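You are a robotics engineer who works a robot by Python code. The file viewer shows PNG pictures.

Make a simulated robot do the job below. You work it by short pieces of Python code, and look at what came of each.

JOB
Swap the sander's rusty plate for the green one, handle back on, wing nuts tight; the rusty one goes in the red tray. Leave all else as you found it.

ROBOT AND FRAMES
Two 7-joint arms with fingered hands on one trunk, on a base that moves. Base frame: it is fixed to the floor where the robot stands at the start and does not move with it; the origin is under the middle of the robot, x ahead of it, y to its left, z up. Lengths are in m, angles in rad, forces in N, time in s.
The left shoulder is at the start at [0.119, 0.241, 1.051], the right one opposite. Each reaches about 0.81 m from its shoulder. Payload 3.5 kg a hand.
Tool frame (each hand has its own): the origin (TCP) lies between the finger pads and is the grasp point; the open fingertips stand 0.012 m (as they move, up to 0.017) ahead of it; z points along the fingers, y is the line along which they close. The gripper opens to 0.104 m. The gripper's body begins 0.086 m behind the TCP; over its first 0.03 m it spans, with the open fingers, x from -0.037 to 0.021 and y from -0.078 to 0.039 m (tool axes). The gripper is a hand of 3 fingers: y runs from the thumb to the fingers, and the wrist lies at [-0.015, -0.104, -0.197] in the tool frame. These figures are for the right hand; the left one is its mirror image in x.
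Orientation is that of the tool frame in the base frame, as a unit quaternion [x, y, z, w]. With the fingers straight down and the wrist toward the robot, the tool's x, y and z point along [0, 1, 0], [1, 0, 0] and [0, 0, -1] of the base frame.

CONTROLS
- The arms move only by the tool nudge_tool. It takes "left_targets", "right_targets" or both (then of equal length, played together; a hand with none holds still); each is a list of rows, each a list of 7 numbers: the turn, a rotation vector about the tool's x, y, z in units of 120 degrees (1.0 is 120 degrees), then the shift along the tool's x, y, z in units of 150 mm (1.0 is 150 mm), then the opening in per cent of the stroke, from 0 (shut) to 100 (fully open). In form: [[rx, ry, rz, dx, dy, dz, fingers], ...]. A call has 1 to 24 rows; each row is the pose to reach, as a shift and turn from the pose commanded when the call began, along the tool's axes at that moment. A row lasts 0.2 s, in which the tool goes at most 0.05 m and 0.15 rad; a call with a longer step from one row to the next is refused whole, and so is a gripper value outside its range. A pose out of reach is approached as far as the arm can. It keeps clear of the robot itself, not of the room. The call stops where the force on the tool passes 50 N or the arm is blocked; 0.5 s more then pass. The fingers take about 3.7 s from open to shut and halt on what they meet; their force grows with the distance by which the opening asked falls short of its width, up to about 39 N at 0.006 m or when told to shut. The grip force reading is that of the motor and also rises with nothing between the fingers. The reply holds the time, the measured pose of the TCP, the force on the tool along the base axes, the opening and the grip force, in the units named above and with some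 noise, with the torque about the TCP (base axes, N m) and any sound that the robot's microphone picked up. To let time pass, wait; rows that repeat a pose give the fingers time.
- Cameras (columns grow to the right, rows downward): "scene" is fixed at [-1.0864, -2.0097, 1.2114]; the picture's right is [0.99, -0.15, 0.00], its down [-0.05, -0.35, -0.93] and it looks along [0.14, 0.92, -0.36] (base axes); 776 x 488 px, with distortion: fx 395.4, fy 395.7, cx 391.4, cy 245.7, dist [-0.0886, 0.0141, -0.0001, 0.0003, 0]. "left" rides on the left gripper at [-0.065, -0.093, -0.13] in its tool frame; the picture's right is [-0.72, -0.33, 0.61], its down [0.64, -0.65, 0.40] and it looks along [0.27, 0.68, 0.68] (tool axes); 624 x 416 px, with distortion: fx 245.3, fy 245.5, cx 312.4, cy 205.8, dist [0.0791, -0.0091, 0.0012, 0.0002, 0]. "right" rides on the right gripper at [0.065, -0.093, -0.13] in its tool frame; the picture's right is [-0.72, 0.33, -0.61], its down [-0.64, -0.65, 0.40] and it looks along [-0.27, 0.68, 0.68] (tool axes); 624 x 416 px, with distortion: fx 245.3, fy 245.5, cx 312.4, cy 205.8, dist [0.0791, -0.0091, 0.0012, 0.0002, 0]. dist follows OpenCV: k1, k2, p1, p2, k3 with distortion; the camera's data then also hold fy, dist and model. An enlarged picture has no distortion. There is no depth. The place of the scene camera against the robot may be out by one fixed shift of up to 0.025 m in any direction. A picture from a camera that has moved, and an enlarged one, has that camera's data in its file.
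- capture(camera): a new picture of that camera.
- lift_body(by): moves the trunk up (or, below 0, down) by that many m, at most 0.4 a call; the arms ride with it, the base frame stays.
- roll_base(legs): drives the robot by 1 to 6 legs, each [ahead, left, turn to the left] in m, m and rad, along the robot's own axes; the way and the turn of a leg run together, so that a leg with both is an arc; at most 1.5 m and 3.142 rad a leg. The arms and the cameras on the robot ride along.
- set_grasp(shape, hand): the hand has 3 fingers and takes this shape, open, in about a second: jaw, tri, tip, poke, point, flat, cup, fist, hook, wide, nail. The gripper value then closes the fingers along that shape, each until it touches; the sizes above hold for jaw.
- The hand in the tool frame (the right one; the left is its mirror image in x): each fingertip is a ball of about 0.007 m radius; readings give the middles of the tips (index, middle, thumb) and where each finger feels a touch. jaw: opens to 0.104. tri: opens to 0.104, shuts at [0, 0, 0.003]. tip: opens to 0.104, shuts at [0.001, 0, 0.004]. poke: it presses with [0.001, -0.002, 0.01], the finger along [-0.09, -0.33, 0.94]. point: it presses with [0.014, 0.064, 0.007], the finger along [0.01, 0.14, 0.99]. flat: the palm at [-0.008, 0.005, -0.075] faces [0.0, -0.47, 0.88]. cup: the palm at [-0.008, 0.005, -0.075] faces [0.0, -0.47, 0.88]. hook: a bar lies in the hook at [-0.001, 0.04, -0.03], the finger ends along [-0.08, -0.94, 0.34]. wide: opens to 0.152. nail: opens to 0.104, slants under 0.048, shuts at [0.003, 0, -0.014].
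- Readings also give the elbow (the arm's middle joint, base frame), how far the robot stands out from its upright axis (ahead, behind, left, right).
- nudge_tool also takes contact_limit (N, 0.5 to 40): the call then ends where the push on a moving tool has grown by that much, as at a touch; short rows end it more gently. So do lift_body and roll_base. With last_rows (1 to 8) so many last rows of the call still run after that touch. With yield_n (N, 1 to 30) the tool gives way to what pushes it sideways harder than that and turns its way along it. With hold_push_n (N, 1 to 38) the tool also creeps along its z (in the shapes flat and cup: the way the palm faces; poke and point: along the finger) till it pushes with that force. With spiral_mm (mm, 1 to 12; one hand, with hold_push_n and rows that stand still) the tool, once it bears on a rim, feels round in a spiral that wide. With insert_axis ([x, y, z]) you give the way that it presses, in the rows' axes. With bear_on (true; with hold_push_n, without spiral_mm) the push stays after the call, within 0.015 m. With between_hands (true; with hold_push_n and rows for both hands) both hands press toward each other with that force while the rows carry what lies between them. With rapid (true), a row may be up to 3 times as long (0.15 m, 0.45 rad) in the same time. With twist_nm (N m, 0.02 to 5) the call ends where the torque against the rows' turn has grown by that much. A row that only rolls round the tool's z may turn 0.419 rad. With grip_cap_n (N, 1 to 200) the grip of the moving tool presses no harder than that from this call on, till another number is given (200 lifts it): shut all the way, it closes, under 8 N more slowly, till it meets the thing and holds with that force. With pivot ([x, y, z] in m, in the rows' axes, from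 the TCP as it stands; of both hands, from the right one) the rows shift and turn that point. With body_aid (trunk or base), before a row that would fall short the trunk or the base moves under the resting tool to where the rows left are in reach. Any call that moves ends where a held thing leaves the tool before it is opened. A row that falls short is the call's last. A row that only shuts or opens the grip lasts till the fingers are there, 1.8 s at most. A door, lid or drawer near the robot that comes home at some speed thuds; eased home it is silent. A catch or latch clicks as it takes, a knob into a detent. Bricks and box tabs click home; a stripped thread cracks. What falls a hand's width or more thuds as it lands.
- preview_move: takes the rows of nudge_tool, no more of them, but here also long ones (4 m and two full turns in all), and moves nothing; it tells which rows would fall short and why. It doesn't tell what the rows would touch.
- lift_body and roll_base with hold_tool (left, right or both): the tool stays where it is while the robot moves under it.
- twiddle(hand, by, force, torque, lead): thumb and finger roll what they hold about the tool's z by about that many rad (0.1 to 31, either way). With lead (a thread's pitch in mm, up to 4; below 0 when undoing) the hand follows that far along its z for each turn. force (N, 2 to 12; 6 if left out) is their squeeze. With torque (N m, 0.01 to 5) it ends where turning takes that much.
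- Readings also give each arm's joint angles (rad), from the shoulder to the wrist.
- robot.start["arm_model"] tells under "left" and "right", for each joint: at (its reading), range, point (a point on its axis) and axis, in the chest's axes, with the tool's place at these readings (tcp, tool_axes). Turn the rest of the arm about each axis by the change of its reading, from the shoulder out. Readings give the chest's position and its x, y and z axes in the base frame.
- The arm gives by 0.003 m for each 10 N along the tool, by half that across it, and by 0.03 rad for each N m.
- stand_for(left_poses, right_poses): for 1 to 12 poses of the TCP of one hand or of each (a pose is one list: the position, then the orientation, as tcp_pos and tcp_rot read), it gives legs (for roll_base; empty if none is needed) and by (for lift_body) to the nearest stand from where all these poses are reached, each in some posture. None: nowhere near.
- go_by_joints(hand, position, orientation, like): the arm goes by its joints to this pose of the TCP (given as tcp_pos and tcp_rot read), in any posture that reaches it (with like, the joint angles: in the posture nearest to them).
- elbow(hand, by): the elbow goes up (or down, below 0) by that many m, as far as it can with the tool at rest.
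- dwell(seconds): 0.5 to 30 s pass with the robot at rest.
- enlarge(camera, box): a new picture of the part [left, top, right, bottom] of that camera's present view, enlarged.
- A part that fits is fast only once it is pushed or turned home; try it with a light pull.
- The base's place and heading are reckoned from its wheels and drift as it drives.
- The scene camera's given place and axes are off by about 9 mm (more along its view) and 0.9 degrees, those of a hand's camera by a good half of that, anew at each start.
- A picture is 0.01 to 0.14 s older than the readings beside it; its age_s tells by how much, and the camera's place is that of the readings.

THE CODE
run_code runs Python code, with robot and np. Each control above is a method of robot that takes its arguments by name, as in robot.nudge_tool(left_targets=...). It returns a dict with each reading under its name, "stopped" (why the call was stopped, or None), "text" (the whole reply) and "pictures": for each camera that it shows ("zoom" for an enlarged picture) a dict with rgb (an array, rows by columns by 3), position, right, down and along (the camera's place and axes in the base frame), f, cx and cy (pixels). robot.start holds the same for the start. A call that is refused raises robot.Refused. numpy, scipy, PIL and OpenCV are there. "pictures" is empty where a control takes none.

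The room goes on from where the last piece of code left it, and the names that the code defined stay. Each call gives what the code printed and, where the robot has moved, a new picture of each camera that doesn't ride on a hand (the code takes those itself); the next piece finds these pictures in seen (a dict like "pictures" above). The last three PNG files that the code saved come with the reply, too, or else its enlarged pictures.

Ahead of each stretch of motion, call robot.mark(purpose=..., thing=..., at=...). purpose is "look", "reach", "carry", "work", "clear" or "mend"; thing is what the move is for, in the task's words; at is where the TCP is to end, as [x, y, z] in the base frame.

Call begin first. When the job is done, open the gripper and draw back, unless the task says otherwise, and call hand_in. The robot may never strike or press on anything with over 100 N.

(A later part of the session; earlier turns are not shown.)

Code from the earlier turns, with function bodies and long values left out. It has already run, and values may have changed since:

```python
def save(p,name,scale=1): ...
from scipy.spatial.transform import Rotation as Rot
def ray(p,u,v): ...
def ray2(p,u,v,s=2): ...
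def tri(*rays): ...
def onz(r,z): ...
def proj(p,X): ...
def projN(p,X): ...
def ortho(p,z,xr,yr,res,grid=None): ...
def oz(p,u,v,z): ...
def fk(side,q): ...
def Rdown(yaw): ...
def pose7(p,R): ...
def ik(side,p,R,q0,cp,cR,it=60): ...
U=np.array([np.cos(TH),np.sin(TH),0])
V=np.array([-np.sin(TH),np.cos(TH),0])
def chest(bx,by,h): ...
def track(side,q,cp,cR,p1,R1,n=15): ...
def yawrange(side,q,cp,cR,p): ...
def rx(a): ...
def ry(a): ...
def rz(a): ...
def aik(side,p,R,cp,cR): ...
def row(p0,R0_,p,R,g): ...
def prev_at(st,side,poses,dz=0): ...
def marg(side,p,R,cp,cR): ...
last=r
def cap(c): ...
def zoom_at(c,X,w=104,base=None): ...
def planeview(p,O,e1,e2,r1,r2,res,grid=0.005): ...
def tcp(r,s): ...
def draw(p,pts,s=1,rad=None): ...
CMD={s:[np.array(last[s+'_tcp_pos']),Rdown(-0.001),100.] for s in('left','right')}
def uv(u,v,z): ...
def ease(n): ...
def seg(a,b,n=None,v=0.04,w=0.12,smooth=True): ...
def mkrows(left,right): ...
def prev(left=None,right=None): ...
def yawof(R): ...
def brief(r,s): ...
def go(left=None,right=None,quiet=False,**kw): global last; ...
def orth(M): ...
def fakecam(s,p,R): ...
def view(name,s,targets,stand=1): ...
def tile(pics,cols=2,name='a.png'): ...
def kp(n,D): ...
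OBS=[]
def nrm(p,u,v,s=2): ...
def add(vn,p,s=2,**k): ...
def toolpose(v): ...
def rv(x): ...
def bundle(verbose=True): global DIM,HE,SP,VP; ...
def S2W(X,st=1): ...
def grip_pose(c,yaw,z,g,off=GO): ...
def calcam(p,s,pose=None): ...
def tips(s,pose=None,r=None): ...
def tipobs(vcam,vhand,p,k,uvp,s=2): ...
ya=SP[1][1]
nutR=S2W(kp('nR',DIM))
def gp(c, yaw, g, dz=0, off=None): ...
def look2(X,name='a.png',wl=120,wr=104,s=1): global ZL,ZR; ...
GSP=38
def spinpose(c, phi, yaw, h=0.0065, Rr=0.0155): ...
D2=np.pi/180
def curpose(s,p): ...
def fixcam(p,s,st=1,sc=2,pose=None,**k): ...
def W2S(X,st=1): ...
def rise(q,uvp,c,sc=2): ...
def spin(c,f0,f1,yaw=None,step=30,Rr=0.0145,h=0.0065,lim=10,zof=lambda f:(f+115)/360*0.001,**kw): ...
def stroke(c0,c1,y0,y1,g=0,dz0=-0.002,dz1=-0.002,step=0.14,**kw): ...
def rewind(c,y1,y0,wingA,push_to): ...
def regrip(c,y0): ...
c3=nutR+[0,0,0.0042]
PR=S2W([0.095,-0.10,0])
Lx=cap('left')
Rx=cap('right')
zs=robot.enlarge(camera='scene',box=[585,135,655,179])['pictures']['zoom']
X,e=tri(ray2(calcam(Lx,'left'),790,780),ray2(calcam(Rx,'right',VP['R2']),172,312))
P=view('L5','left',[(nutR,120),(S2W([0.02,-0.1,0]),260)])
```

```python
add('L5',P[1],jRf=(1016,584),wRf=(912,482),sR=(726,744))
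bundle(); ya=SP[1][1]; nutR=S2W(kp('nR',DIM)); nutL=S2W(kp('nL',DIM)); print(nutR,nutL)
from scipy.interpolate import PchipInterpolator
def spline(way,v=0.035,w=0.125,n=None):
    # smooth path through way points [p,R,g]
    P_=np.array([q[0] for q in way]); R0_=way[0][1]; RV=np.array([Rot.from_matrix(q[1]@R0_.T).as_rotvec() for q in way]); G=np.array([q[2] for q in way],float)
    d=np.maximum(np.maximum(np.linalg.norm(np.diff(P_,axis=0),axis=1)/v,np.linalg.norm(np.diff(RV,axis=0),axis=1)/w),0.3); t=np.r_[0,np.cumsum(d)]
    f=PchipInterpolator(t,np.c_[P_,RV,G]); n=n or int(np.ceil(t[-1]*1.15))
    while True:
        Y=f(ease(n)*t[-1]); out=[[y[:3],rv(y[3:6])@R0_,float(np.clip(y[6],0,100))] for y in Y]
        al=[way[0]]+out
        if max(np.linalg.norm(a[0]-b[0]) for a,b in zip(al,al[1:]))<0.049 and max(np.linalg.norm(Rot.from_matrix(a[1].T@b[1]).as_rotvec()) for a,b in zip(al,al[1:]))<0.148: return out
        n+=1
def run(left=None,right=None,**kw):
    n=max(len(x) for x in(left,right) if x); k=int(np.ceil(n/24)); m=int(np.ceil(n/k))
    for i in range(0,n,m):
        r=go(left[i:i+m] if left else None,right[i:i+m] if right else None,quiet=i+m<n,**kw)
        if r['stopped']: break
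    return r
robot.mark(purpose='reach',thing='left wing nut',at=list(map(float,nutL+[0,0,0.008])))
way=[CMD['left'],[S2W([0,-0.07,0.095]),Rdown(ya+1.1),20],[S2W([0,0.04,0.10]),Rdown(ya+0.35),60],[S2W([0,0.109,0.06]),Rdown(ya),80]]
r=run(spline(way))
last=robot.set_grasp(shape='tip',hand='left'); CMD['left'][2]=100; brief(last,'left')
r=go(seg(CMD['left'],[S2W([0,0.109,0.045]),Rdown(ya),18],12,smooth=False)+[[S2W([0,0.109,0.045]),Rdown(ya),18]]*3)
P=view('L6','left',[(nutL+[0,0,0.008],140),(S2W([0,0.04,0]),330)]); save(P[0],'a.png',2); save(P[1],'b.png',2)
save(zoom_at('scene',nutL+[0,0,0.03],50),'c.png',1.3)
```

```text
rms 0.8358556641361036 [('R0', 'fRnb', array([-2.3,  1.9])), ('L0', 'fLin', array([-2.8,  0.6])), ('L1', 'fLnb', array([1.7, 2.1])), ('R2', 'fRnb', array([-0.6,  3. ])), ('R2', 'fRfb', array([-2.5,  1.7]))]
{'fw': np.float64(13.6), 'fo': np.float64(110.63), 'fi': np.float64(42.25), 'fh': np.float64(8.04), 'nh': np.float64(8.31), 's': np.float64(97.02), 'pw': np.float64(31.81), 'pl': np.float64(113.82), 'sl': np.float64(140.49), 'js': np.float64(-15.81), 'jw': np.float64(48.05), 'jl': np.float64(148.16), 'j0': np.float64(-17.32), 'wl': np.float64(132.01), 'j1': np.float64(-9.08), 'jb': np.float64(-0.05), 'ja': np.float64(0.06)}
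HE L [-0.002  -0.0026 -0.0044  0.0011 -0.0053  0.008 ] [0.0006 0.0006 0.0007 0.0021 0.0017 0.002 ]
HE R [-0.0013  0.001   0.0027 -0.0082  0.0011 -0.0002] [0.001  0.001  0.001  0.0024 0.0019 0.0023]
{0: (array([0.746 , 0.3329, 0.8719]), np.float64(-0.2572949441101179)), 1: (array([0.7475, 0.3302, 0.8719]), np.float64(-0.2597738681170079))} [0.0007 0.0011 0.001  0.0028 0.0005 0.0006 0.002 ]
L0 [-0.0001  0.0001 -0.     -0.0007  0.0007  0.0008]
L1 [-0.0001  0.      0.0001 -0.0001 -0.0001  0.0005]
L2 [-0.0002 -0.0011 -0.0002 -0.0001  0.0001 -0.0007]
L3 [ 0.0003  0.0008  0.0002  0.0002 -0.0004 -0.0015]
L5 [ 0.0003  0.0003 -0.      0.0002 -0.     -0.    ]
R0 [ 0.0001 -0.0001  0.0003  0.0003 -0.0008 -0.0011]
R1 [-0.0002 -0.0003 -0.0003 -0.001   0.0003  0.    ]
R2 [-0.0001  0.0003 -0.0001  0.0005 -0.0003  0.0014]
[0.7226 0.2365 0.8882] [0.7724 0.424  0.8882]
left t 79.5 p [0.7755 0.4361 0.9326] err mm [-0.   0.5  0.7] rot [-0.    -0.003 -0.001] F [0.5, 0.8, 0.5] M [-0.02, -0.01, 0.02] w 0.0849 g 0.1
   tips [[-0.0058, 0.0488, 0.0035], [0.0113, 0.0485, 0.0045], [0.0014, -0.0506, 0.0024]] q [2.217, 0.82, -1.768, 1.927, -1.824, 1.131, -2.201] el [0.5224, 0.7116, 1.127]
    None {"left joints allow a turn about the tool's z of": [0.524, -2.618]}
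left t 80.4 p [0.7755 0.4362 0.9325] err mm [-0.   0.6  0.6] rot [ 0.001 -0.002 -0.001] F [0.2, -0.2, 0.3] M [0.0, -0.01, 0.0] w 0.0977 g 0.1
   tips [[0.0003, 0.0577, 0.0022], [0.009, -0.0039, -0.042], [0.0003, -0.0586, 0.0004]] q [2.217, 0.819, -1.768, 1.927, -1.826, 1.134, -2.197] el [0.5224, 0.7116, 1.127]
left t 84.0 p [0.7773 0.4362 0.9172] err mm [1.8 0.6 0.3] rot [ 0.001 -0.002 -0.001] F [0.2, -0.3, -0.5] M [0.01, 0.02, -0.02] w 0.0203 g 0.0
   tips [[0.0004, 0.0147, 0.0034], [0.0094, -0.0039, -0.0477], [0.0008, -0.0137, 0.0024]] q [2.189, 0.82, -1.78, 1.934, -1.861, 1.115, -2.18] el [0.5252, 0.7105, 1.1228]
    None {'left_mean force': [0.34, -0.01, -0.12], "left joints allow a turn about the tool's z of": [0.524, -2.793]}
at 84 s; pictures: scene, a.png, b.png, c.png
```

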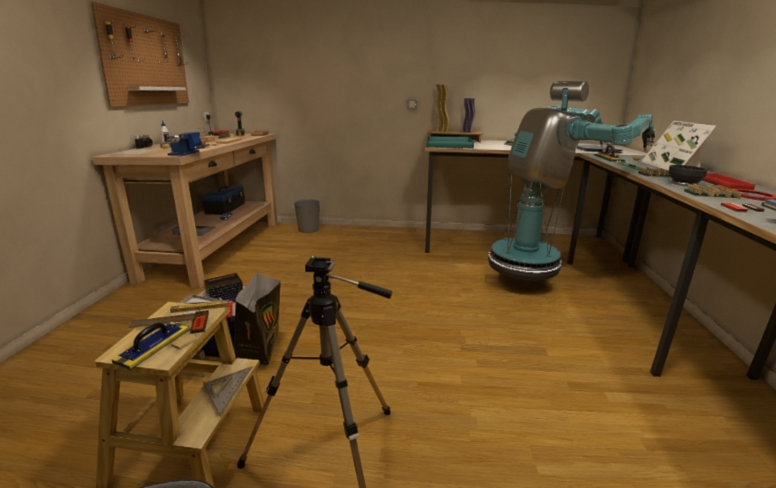

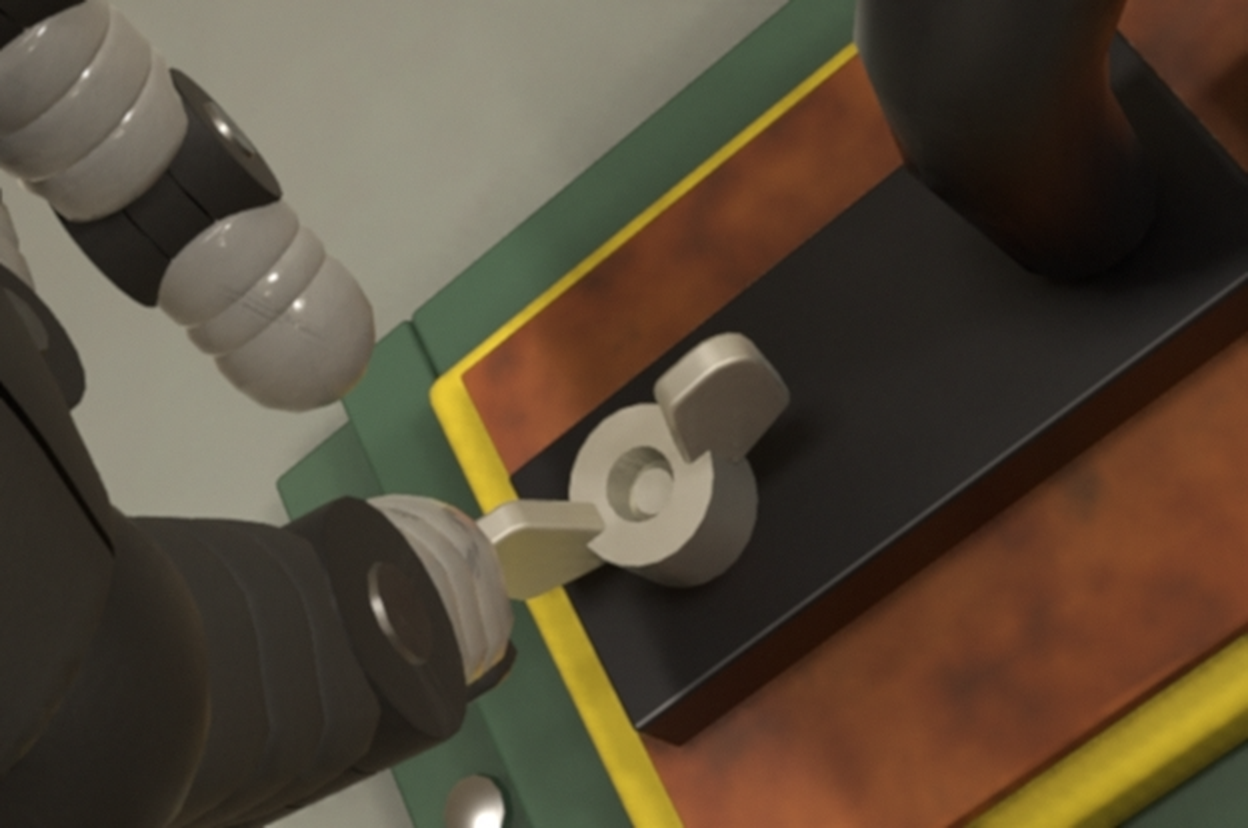

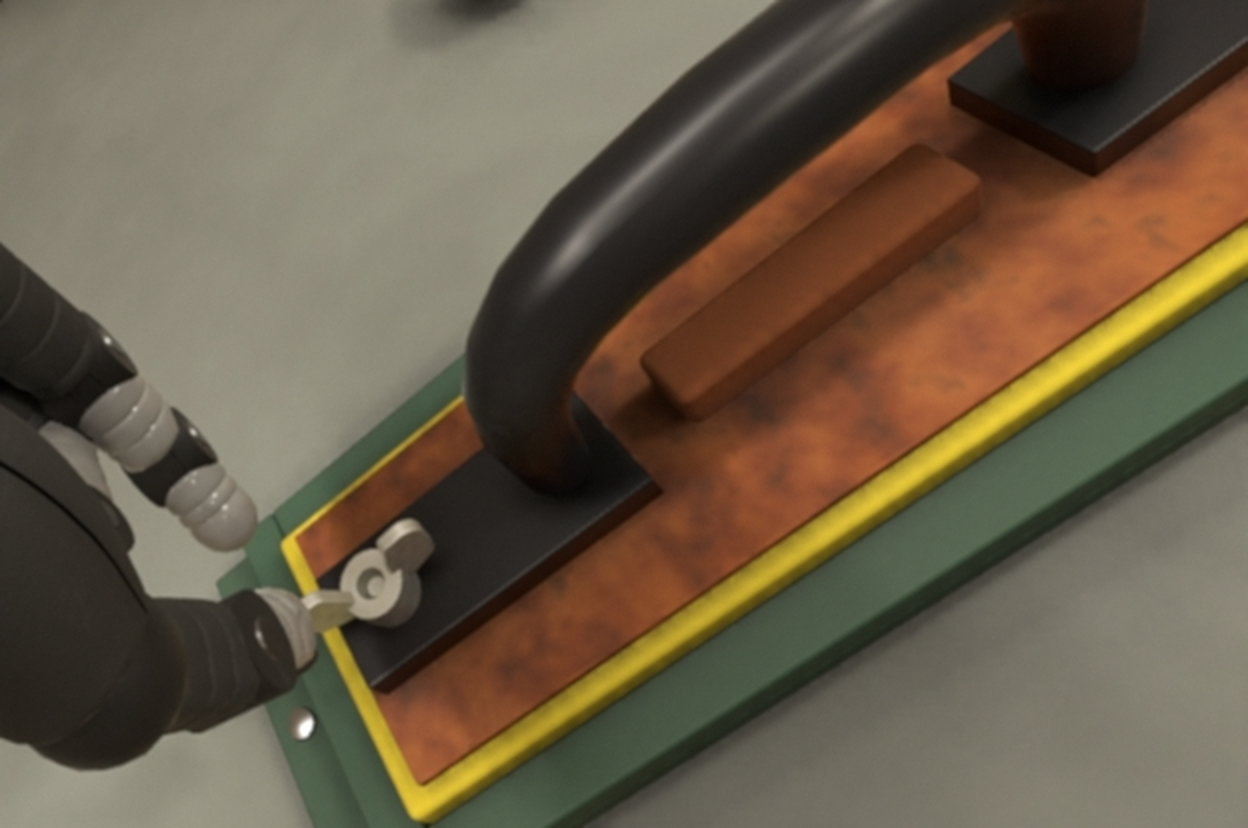

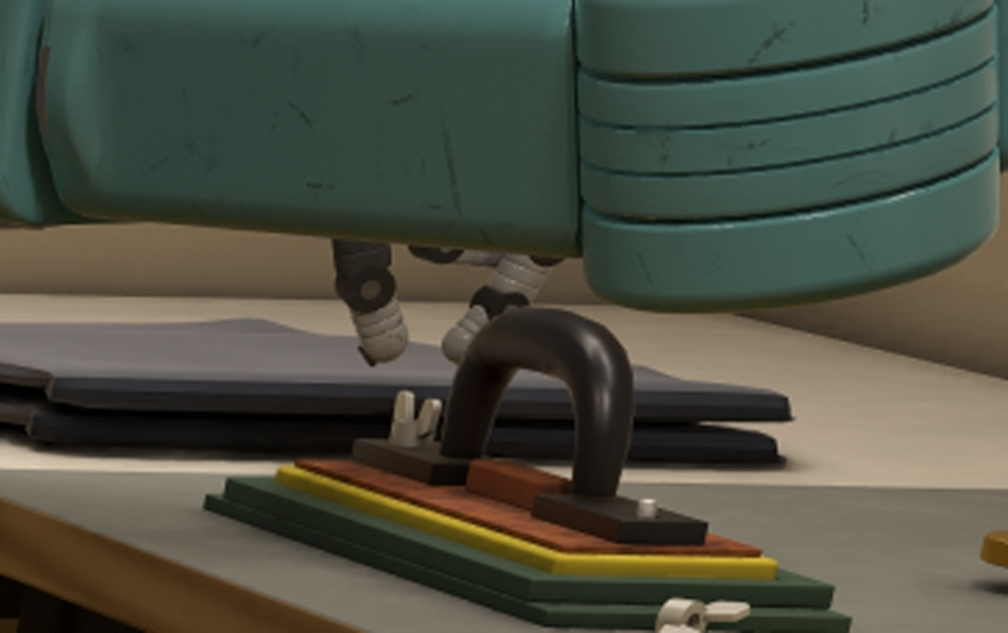

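```python
add('L6',P[0],nL=(640,484),fLn=(638,726),fLf=(509,476),pLf=(463,374),jLf=(277,482),wLf=(343,404) if False else (277,482))
OBS.pop()
add('L6',P[1],sL=(302,724),pLn=(421,782),fRin=(1094,152),fRif=(948,78))
bundle(); ya=SP[1][1]; nutR=S2W(kp('nR',DIM)); nutL=S2W(kp('nL',DIM)); print(nutR,nutL)
WOFF=np.array([0.0003-0.012,0.0,0.0030+0.0042])
def wp(c,yaw,g,dz=0,off=None): return gp(c,yaw,g,dz,WOFF if off is None else off)
CMD['left'][0]=CMD['left'][0]+[0.0004,0.0002,0.0003]
r=go(seg(CMD['left'],wp(nutL,ya,18),3),contact_limit=5)
look1=lambda X,w=120: zoom_at('left',X,w)
i0=look1(nutL)
r=go([wp(nutL,ya,0)]*4,grip_cap_n=8); i1=look1(nutL)
tile([i0,i1])
```

```text
rms 0.8378435386239349 [('R0', 'fRnb', array([-2.3,  1.9])), ('L0', 'fLin', array([-2.8,  0.6])), ('L1', 'fLnb', array([1.5, 2.4])), ('R2', 'fRnb', array([-0.7,  3.1])), ('R2', 'fRfb', array([-2.5,  1.9]))]
{'fw': np.float64(13.63), 'fo': np.float64(110.81), 'fi': np.float64(42.33), 'fh': np.float64(8.11), 'nh': np.float64(8.28), 's': np.float64(97.17), 'pw': np.float64(31.83), 'pl': np.float64(113.94), 'sl': np.float64(140.62), 'js': np.float64(-15.92), 'jw': np.float64(48.16), 'jl': np.float64(148.26), 'j0': np.float64(-17.4), 'wl': np.float64(132.15), 'j1': np.float64(-9.17), 'jb': np.float64(0.04), 'ja': np.float64(0.02)}
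HE L [-0.0024 -0.0025 -0.0045  0.0021 -0.0044  0.0069] [0.0006 0.0006 0.0006 0.0019 0.0015 0.0018]
HE R [-0.0011  0.0007  0.0027 -0.0087  0.0009 -0.0006] [0.0009 0.0009 0.001  0.0023 0.0019 0.0022]
{0: (array([0.7463, 0.3335, 0.8716]), np.float64(-0.2567220475986156)), 1: (array([0.7474, 0.3306, 0.8716]), np.float64(-0.259204600820614))} [0.0006 0.001  0.001  0.0027 0.0005 0.0005 0.0019]
L0 [-0.0002  0.0001  0.0001 -0.001   0.0002  0.0008]
L1 [-0.0001  0.0002  0.0001  0.     -0.0003  0.0004]
L2 [-0.0002 -0.0009 -0.0003 -0.0003  0.     -0.0008]
L3 [ 0.0003  0.001   0.     -0.0001 -0.0004 -0.0016]
L5 [ 0.0003  0.0004 -0.      0.0002 -0.      0.    ]
L6 [-0.0001 -0.0009  0.0003  0.0009  0.0009  0.0004]
R0 [ 0.0002 -0.0001  0.0003  0.0004 -0.0009 -0.0011]
R1 [-0.0002 -0.     -0.0003 -0.0011  0.0004  0.    ]
R2 [ 0.0001  0.0002 -0.0001  0.0005 -0.0003  0.0015]
[0.7225 0.2367 0.888 ] [0.7724 0.4245 0.888 ]
left t 85.3 p [0.774  0.4368 0.8964] err mm [-0.9  0.9  1.2] rot [-0.002  0.005 -0.002] F [-0.1, -0.8, -0.5] M [-0.01, 0.0, 0.01] w 0.0192 g 0.2
   tips [[0.0009, 0.016, 0.004], [0.0081, -0.0046, -0.0471], [0.0003, -0.0165, 0.0024]] q [2.164, 0.853, -1.831, 2.007, -1.993, 1.047, -2.086] el [0.5222, 0.7191, 1.1095]
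    None {"left joints allow a turn about the tool's z of": [0.524, -5.585]}
left t 87.6 p [0.7745 0.4364 0.8962] err mm [-0.4  0.5  1. ] rot [-0.002  0.005 -0.002] F [0.5, -0.1, -0.4] M [-0.02, 0.02, 0.04] w 0.0 g 8.7
   tips [[-0.0007, 0.0064, 0.0034], [0.009, -0.0029, -0.056], [0.0003, -0.0068, 0.0015]] q [2.164, 0.852, -1.831, 2.007, -1.995, 1.047, -2.086] el [0.522, 0.7164, 1.1127]
    None {'left_mean force': [-0.05, 0.11, 0.15], 'left_touch': [[-0.0009, 0.0022, 0.0035], None, [-0.0007, -0.0012, 0.003]], "left joints allow a turn about the tool's z of": [0.524, -5.585]}
at 88 s; pictures: scene, a.png
```

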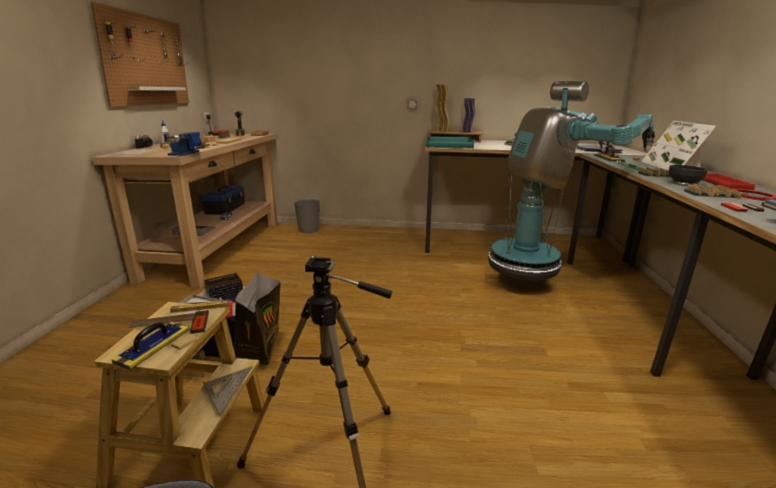

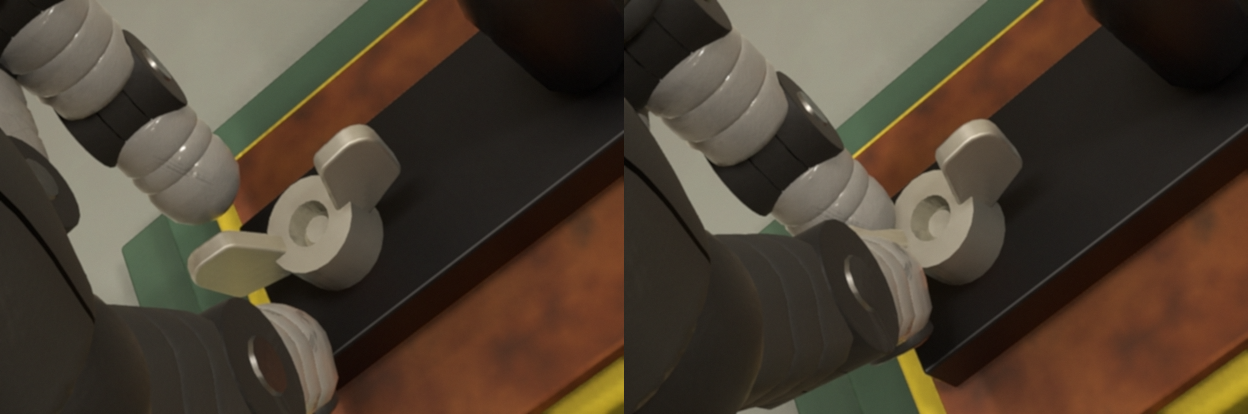

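```python
robot.mark(purpose='work',thing='left wing nut (undo)',at=list(map(float,CMD['left'][0])))
def torque(r,c,s='left'):
    F=np.array(r.get(s+'_mean force',r[s+'_force'])); p=np.array(r[s+'_tcp_pos']); return round(float(np.cross(p-c,F)[2]),3),r[s+'_moment'][2],F
ims=[]
for a in(0.1,0.2,0.3,0.4,0.5,0.6):
    r=go([wp(nutL,ya+a,0)],quiet=True); ims.append(look1(nutL)); print(a,torque(r,nutL),r['left_grasp_force'],r['left_fingertips'][::2],r.get('sound'))
    if r['stopped']: break
tile(ims)
```

```text
0.1 (-0.004, 0.03, array([ 0.3,  0. , -0.2])) 8.3 [[-0.0007, 0.0064, 0.0034], [-0.0004, -0.0069, 0.0036]] None
0.2 (-0.031, 0.0, array([ 2.4, -1.3,  0.3])) 8.2 [[-0.0007, 0.0064, 0.0034], [0.0, -0.0069, 0.0024]] None
0.3 (-0.034, 0.03, array([ 2.8, -1.2,  0.4])) 8.6 [[-0.0007, 0.0064, 0.0034], [0.0, -0.0069, 0.0024]] None
0.4 (-0.029, 0.0, array([ 2.7, -1.7, -1. ])) 7.8 [[-0.0007, 0.0064, 0.0034], [0.0, -0.0069, 0.0024]] None
0.5 (-0.026, 0.01, array([ 2.4, -0.9,  0.1])) 7.6 [[-0.0008, 0.0066, 0.0039], [0.0, -0.0069, 0.0024]] None
0.6 (-0.034, 0.0, array([ 3.1,  0. , -0.6])) 8.2 [[-0.0008, 0.0066, 0.0039], [-0.0001, -0.0059, 0.0023]] None
at 91 s; pictures: scene, a.png
```

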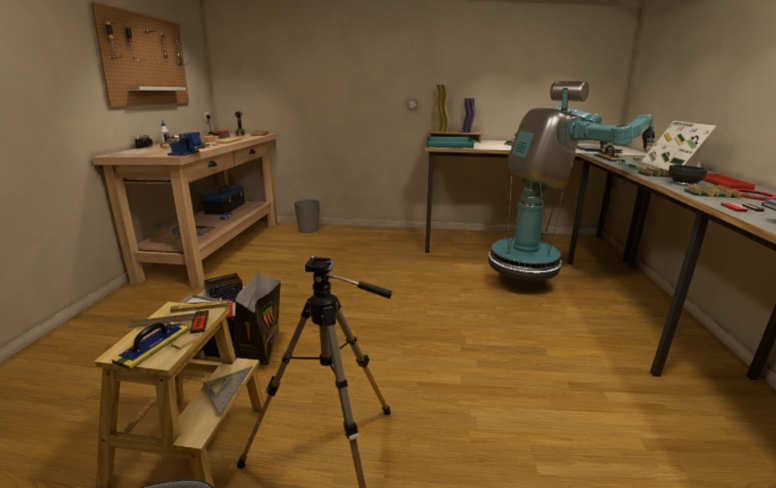

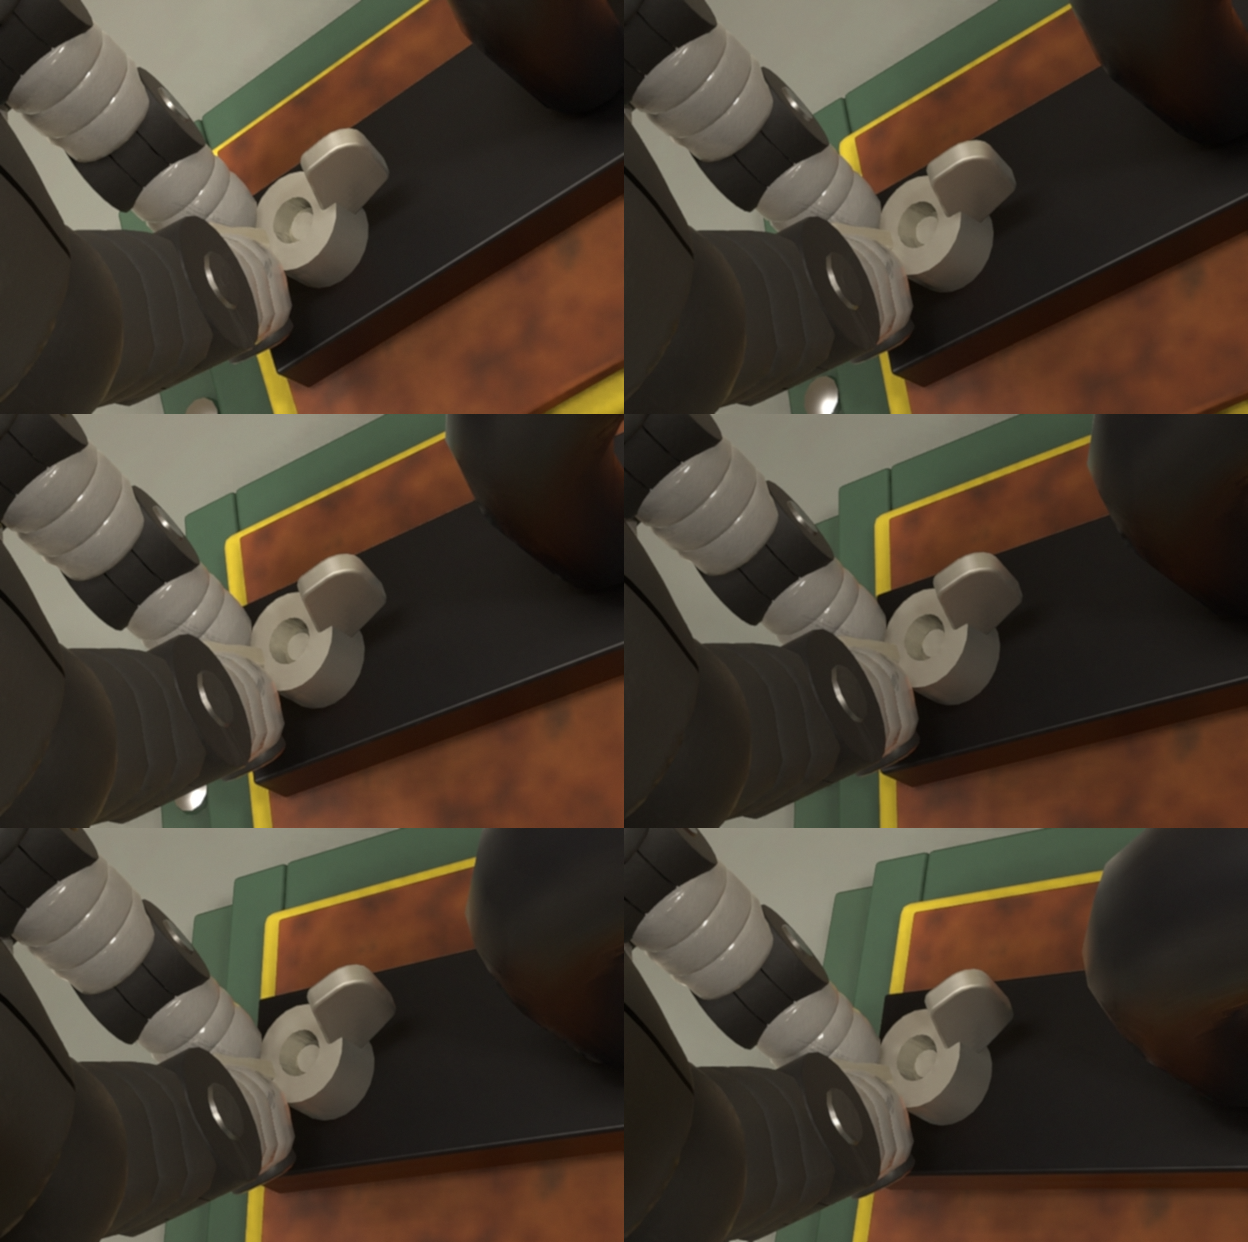

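```python
r=go([wp(nutL,ya+0.6,GSP)]*2); THUMB=np.array([0.0003,-0.0268,0.0022]); print(r['left_fingertips'])
ph=np.linspace(-135,52,8)
path=[spinpose(nutL,f*D2,ya+max(0,0.6-0.12*(i+1)),0.006,0.017 if i==0 else 0.0145) for i,f in enumerate(ph)]
r=go(path,contact_limit=10); ims=[look1(nutL)]
if not r['stopped'] and r.get('left_touch'):
    r=spin(nutL,52,772,h=0.006); ims.append(look1(nutL))
if not r['stopped'] and r.get('left_touch'):
    r=spin(nutL,772,1132,h=0.006); ims.append(look1(nutL))
tile(ims[:2]); save(ims[-1],'b.png',2); ZL=ims[-1]
```

```text
left t 92.3 p [0.7665 0.4361 0.8955] err mm [-1.5  0.7  0.3] rot [-0.002 -0.001  0.002] F [0.1, -0.3, 0.0] M [0.0, 0.0, -0.02] w 0.0413 g 0.1
   tips [[-0.0005, 0.0276, 0.0037], [0.0083, -0.0033, -0.0472], [0.0002, -0.0286, 0.0029]] q [2.164, 0.656, -1.817, 2.016, -2.075, 1.51, -1.407] el [0.5532, 0.6738, 1.1211]
    None {'left_mean force': [1.07, -0.28, 0.13], "left joints allow a turn about the tool's z of": [1.047, -4.887]}
[[-0.0005, 0.0276, 0.0037], [0.0083, -0.0033, -0.0472], [0.0002, -0.0286, 0.0029]]
left t 95.7 p [0.8097 0.4262 0.8996] err mm [0.1 0.  1.8] rot [-0.001  0.     0.001] F [0.7, -1.1, 1.3] M [0.02, 0.04, 0.04] w 0.0386 g 0.0
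   tips [[-0.0005, 0.0276, 0.0037], [0.0083, -0.0033, -0.0472], [0.0016, -0.0242, 0.0013]] q [2.128, 0.763, -1.796, 1.848, -1.962, 1.03, -2.157] el [0.5394, 0.6985, 1.1087]
    None {'left_touch': [None, None, [0.0025, -0.0334, -0.001]], "left joints allow a turn about the tool's z of": [0.349, -2.618]}
left t 103.4 p [0.8101 0.4249 0.9023] err mm [ 0.5 -1.3  2. ] rot [-0.001  0.     0.004] F [2.2, -3.0, 1.6] M [0.03, 0.07, 0.07] w 0.0399 g 0.2
   tips [[-0.0005, 0.0276, 0.0037], [0.0083, -0.0033, -0.0472], [0.0011, -0.0241, 0.0014]] q [2.131, 0.757, -1.799, 1.841, -1.958, 1.026, -2.155] el [0.5396, 0.6951, 1.1109]
    None {'left_touch': [None, None, [0.0027, -0.034, -0.0016]], "left joints allow a turn about the tool's z of": [0.349, -2.618]}
left t 107.6 p [0.8087 0.4246 0.9035] err mm [-0.9 -1.6  2.2] rot [ 0.002 -0.     0.004] F [1.5, -2.3, 1.2] M [0.04, 0.07, 0.04] w 0.0395 g 0.0
   tips [[-0.0005, 0.0276, 0.0037], [0.0083, -0.0033, -0.0472], [0.0011, -0.0241, 0.0014]] q [2.122, 0.761, -1.785, 1.845, -1.96, 1.038, -2.161] el [0.5414, 0.6982, 1.1091]
    None {'left_touch': [None, None, [0.0024, -0.0329, -0.0008]], "left joints allow a turn about the tool's z of": [0.349, -2.618]}
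at 108 s; pictures: scene, a.png, b.png
```

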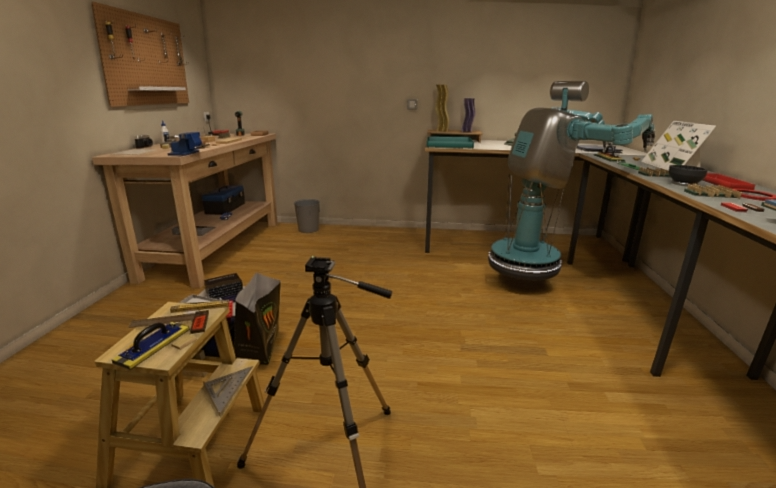

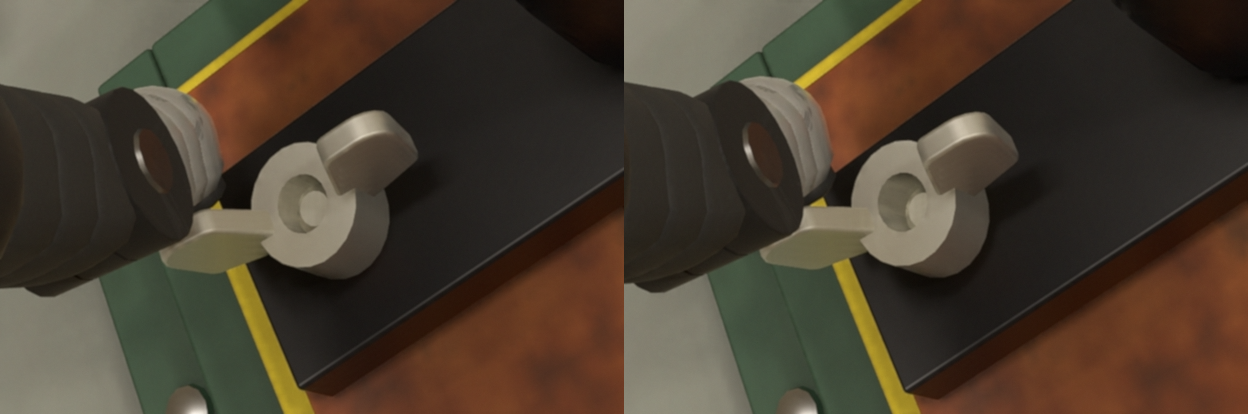

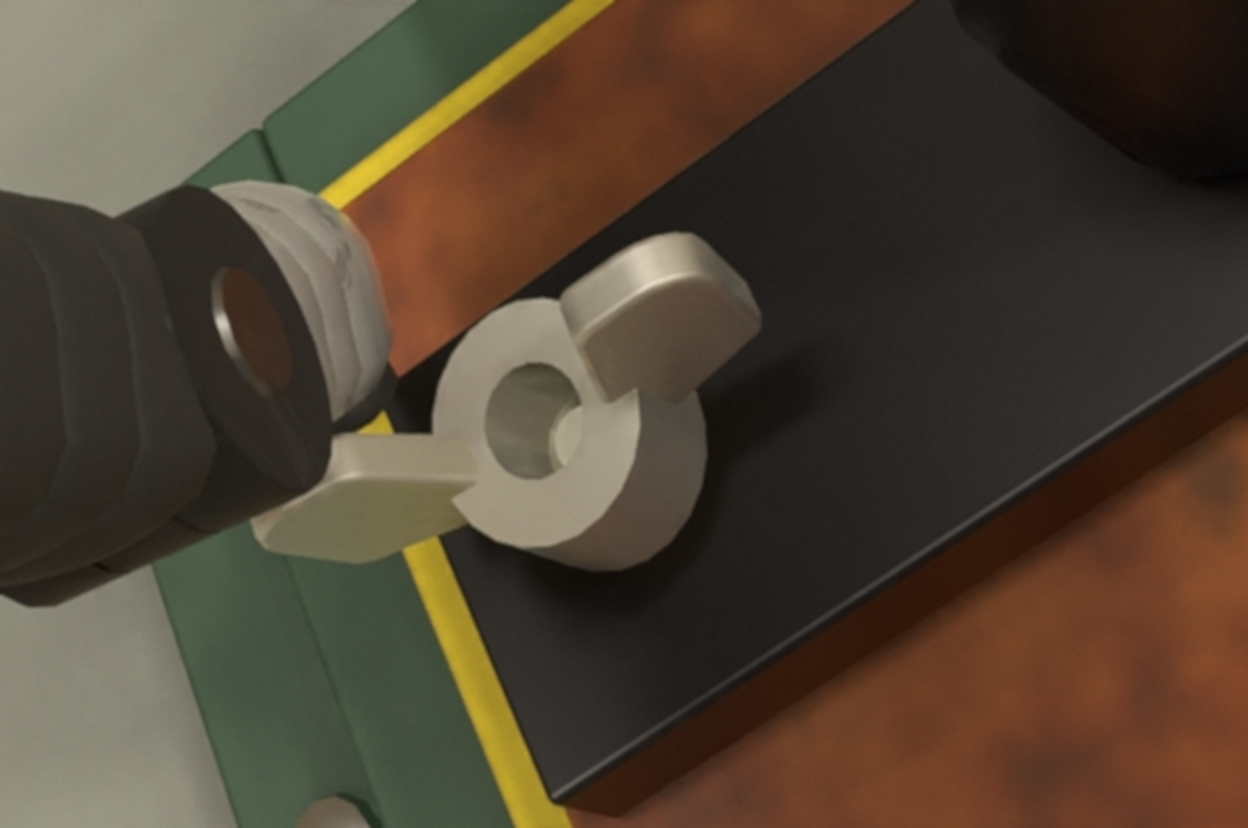

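```python
q=fixcam(ZL,'left',fLn=(555,798),fLf=(386,380)); print(rise(q,(534,421),nutL))
CMD['left'][0]=CMD['left'][0]+[0,0,0.001]
r=spin(nutL,1132,1275,h=0.006); ZL=look1(nutL); save(ZL,'a.png',2)
```

```text
cam shift mm [ 1.0342  0.1423 -2.9294] res [ 2.3773 -3.6506 -2.4947  4.2638]
(np.float64(3.49), np.float64(0.1))
left t 110.2 p [0.7854 0.4195 0.9012] err mm [ 1.9  2.1 -0.5] rot [0.004 0.001 0.001] F [0.2, 2.3, 0.3] M [0.02, -0.02, -0.07] w 0.0437 g 0.0
   tips [[-0.0005, 0.0276, 0.0037], [0.0083, -0.0033, -0.0472], [0.0012, -0.0302, 0.003]] q [2.155, 0.784, -1.806, 1.955, -1.986, 1.066, -2.073] el [0.5369, 0.7017, 1.1138]
    None {'left_touch': [None, None, [-0.0056, -0.0268, 0.0029]], "left joints allow a turn about the tool's z of": [0.524, -2.967]}
at 110 s; pictures: scene, a.png
```

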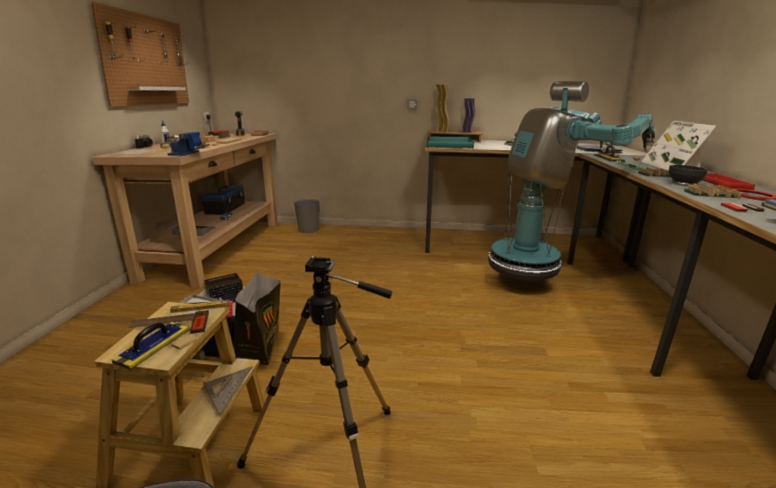

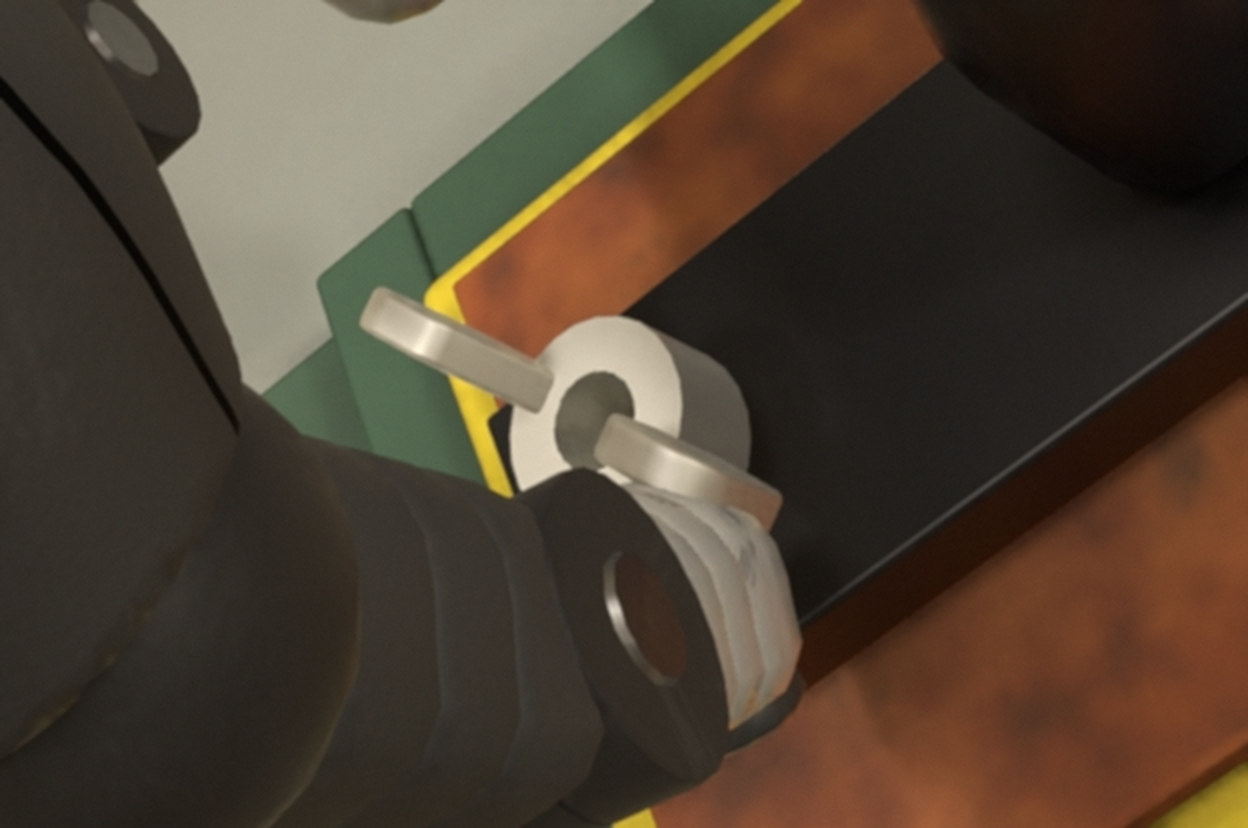

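```python
r=spin(nutL,1275,1314,h=0.006)
cL=nutL+[0,0,0.00395]
r=go([spinpose(cL,195*D2,ya-0.1,0.006,0.022),wp(cL,ya-0.22,GSP,-0.0005),wp(cL,ya-0.25,22,-0.0005)],contact_limit=6)
ZL=look1(cL); save(ZL,'a.png',2)
```

```text
left t 111.9 p [0.7862 0.4098 0.9012] err mm [-0.6  1.5 -0.6] rot [0.002 0.003 0.001] F [-1.8, 3.0, 1.6] M [0.01, 0.03, -0.06] w 0.0404 g 0.1
   tips [[-0.0005, 0.0276, 0.0037], [0.0083, -0.0033, -0.0472], [-0.0003, -0.0276, 0.0032]] q [2.152, 0.752, -1.803, 1.939, -1.988, 1.073, -2.058] el [0.5383, 0.6967, 1.1112]
    None {'left_touch': [None, None, [-0.0022, -0.0222, 0.0036]], "left joints allow a turn about the tool's z of": [0.524, -2.793]}
left t 113.9 p [0.7774 0.4343 0.898 ] err mm [-0.3 -0.6 -0.7] rot [ 0.001 -0.002 -0.004] F [-0.1, 0.1, -0.6] M [0.01, -0.01, -0.01] w 0.0296 g 3.9
   tips [[-0.0003, 0.0195, 0.0035], [0.0083, -0.0033, -0.0472], [-0.0018, -0.0222, 0.0037]] q [2.133, 0.894, -1.792, 1.941, -1.827, 0.911, -2.473] el [0.5146, 0.7264, 1.1014]
    None {"left joints allow a turn about the tool's z of": [0.175, -5.76]}
at 114 s; pictures: scene, a.png
```

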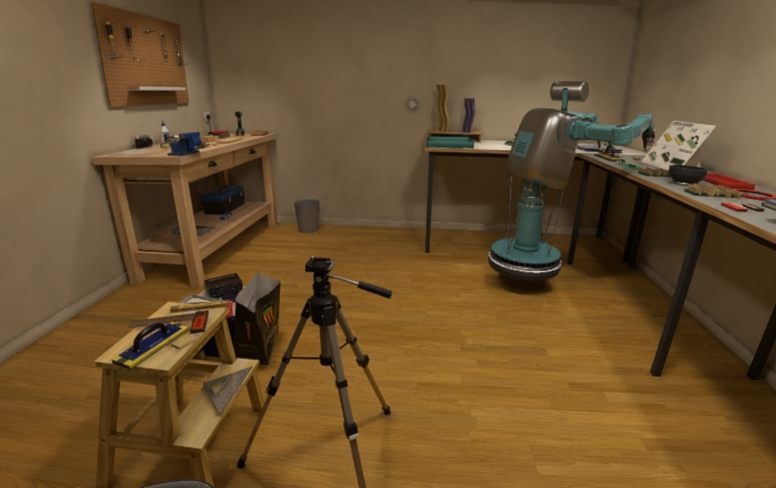

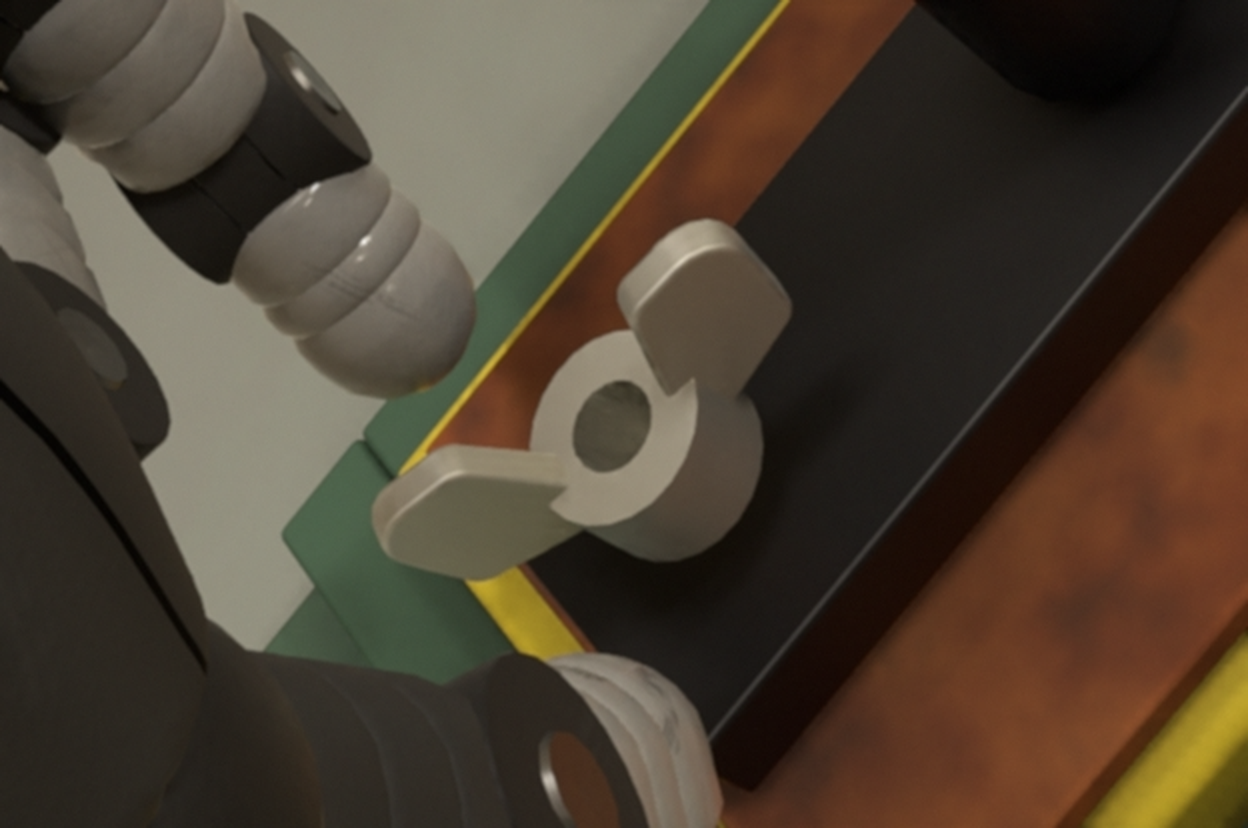

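```python
r=go([wp(cL,ya-0.25,0,-0.0003)]*4,grip_cap_n=8); ims=[look1(cL)]
a=-0.25
while a<1.7:
    r=go([wp(cL+[0,0,(b+0.25)/6283],ya+b,0,-0.0003) for b in(a+0.14,a+0.28)],quiet=True); a+=0.28
    ims.append(look1(cL)); t=torque(r,cL); print(round(a,2),t,r['left_grasp_force'],r['left_fingertips'][::2],r.get('left_touch'),[k for k in r if 'sound' in k or 'heard' in k])
    if r['stopped'] or (a>0.4 and abs(t[0])<0.012): break
tile(ims)
```

```text
left t 116.2 p [0.7776 0.4346 0.8982] err mm [-0.1 -0.3 -0.7] rot [ 0.003 -0.005 -0.003] F [0.4, 0.7, 0.7] M [0.0, 0.0, 0.02] w 0.0 g 4.0
   tips [[-0.0006, 0.0067, 0.0043], [0.0101, -0.0043, -0.0537], [-0.0005, -0.0074, 0.0024]] q [2.133, 0.894, -1.792, 1.941, -1.829, 0.913, -2.471] el [0.5144, 0.7276, 1.1071]
    None {'left_mean force': [0.08, 0.25, 0.31], 'left_touch': [[-0.0022, 0.0019, 0.0053], None, [-0.0003, -0.001, 0.0028]], "left joints allow a turn about the tool's z of": [0.175, -5.76]}
0.03 (-0.029, -0.04, array([ 2.3, -0.3, -1.3])) 6.3 [[-0.0006, 0.0067, 0.0043], [-0.0004, -0.0072, 0.0029]] [[-0.0003, 0.0018, 0.0043], None, [-0.0013, -0.0016, 0.0043]] []
0.31 (0.004, 0.03, array([-0.3, -0.1, -0.1])) 4.2 [[-0.0006, 0.0067, 0.0043], [-0.0004, -0.0072, 0.0029]] [[-0.0011, 0.0013, 0.0038], None, [-0.0012, -0.001, 0.004]] []
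0.59 (-0.019, 0.04, array([ 1.3,  0.7, -0.5])) 3.2 [[-0.0017, 0.0066, 0.005], [0.0, -0.0079, 0.0031]] [[-0.0011, 0.0022, 0.0044], None, [-0.001, -0.0016, 0.0037]] []
0.87 (-0.011, 0.01, array([0.3, 1. , 0.3])) 4.1 [[-0.001, 0.0059, 0.0036], [-0.0013, -0.0081, 0.0031]] [[-0.0006, 0.0012, 0.0043], None, [-0.0005, -0.0017, 0.004]] []
at 120 s; pictures: scene, a.png
```

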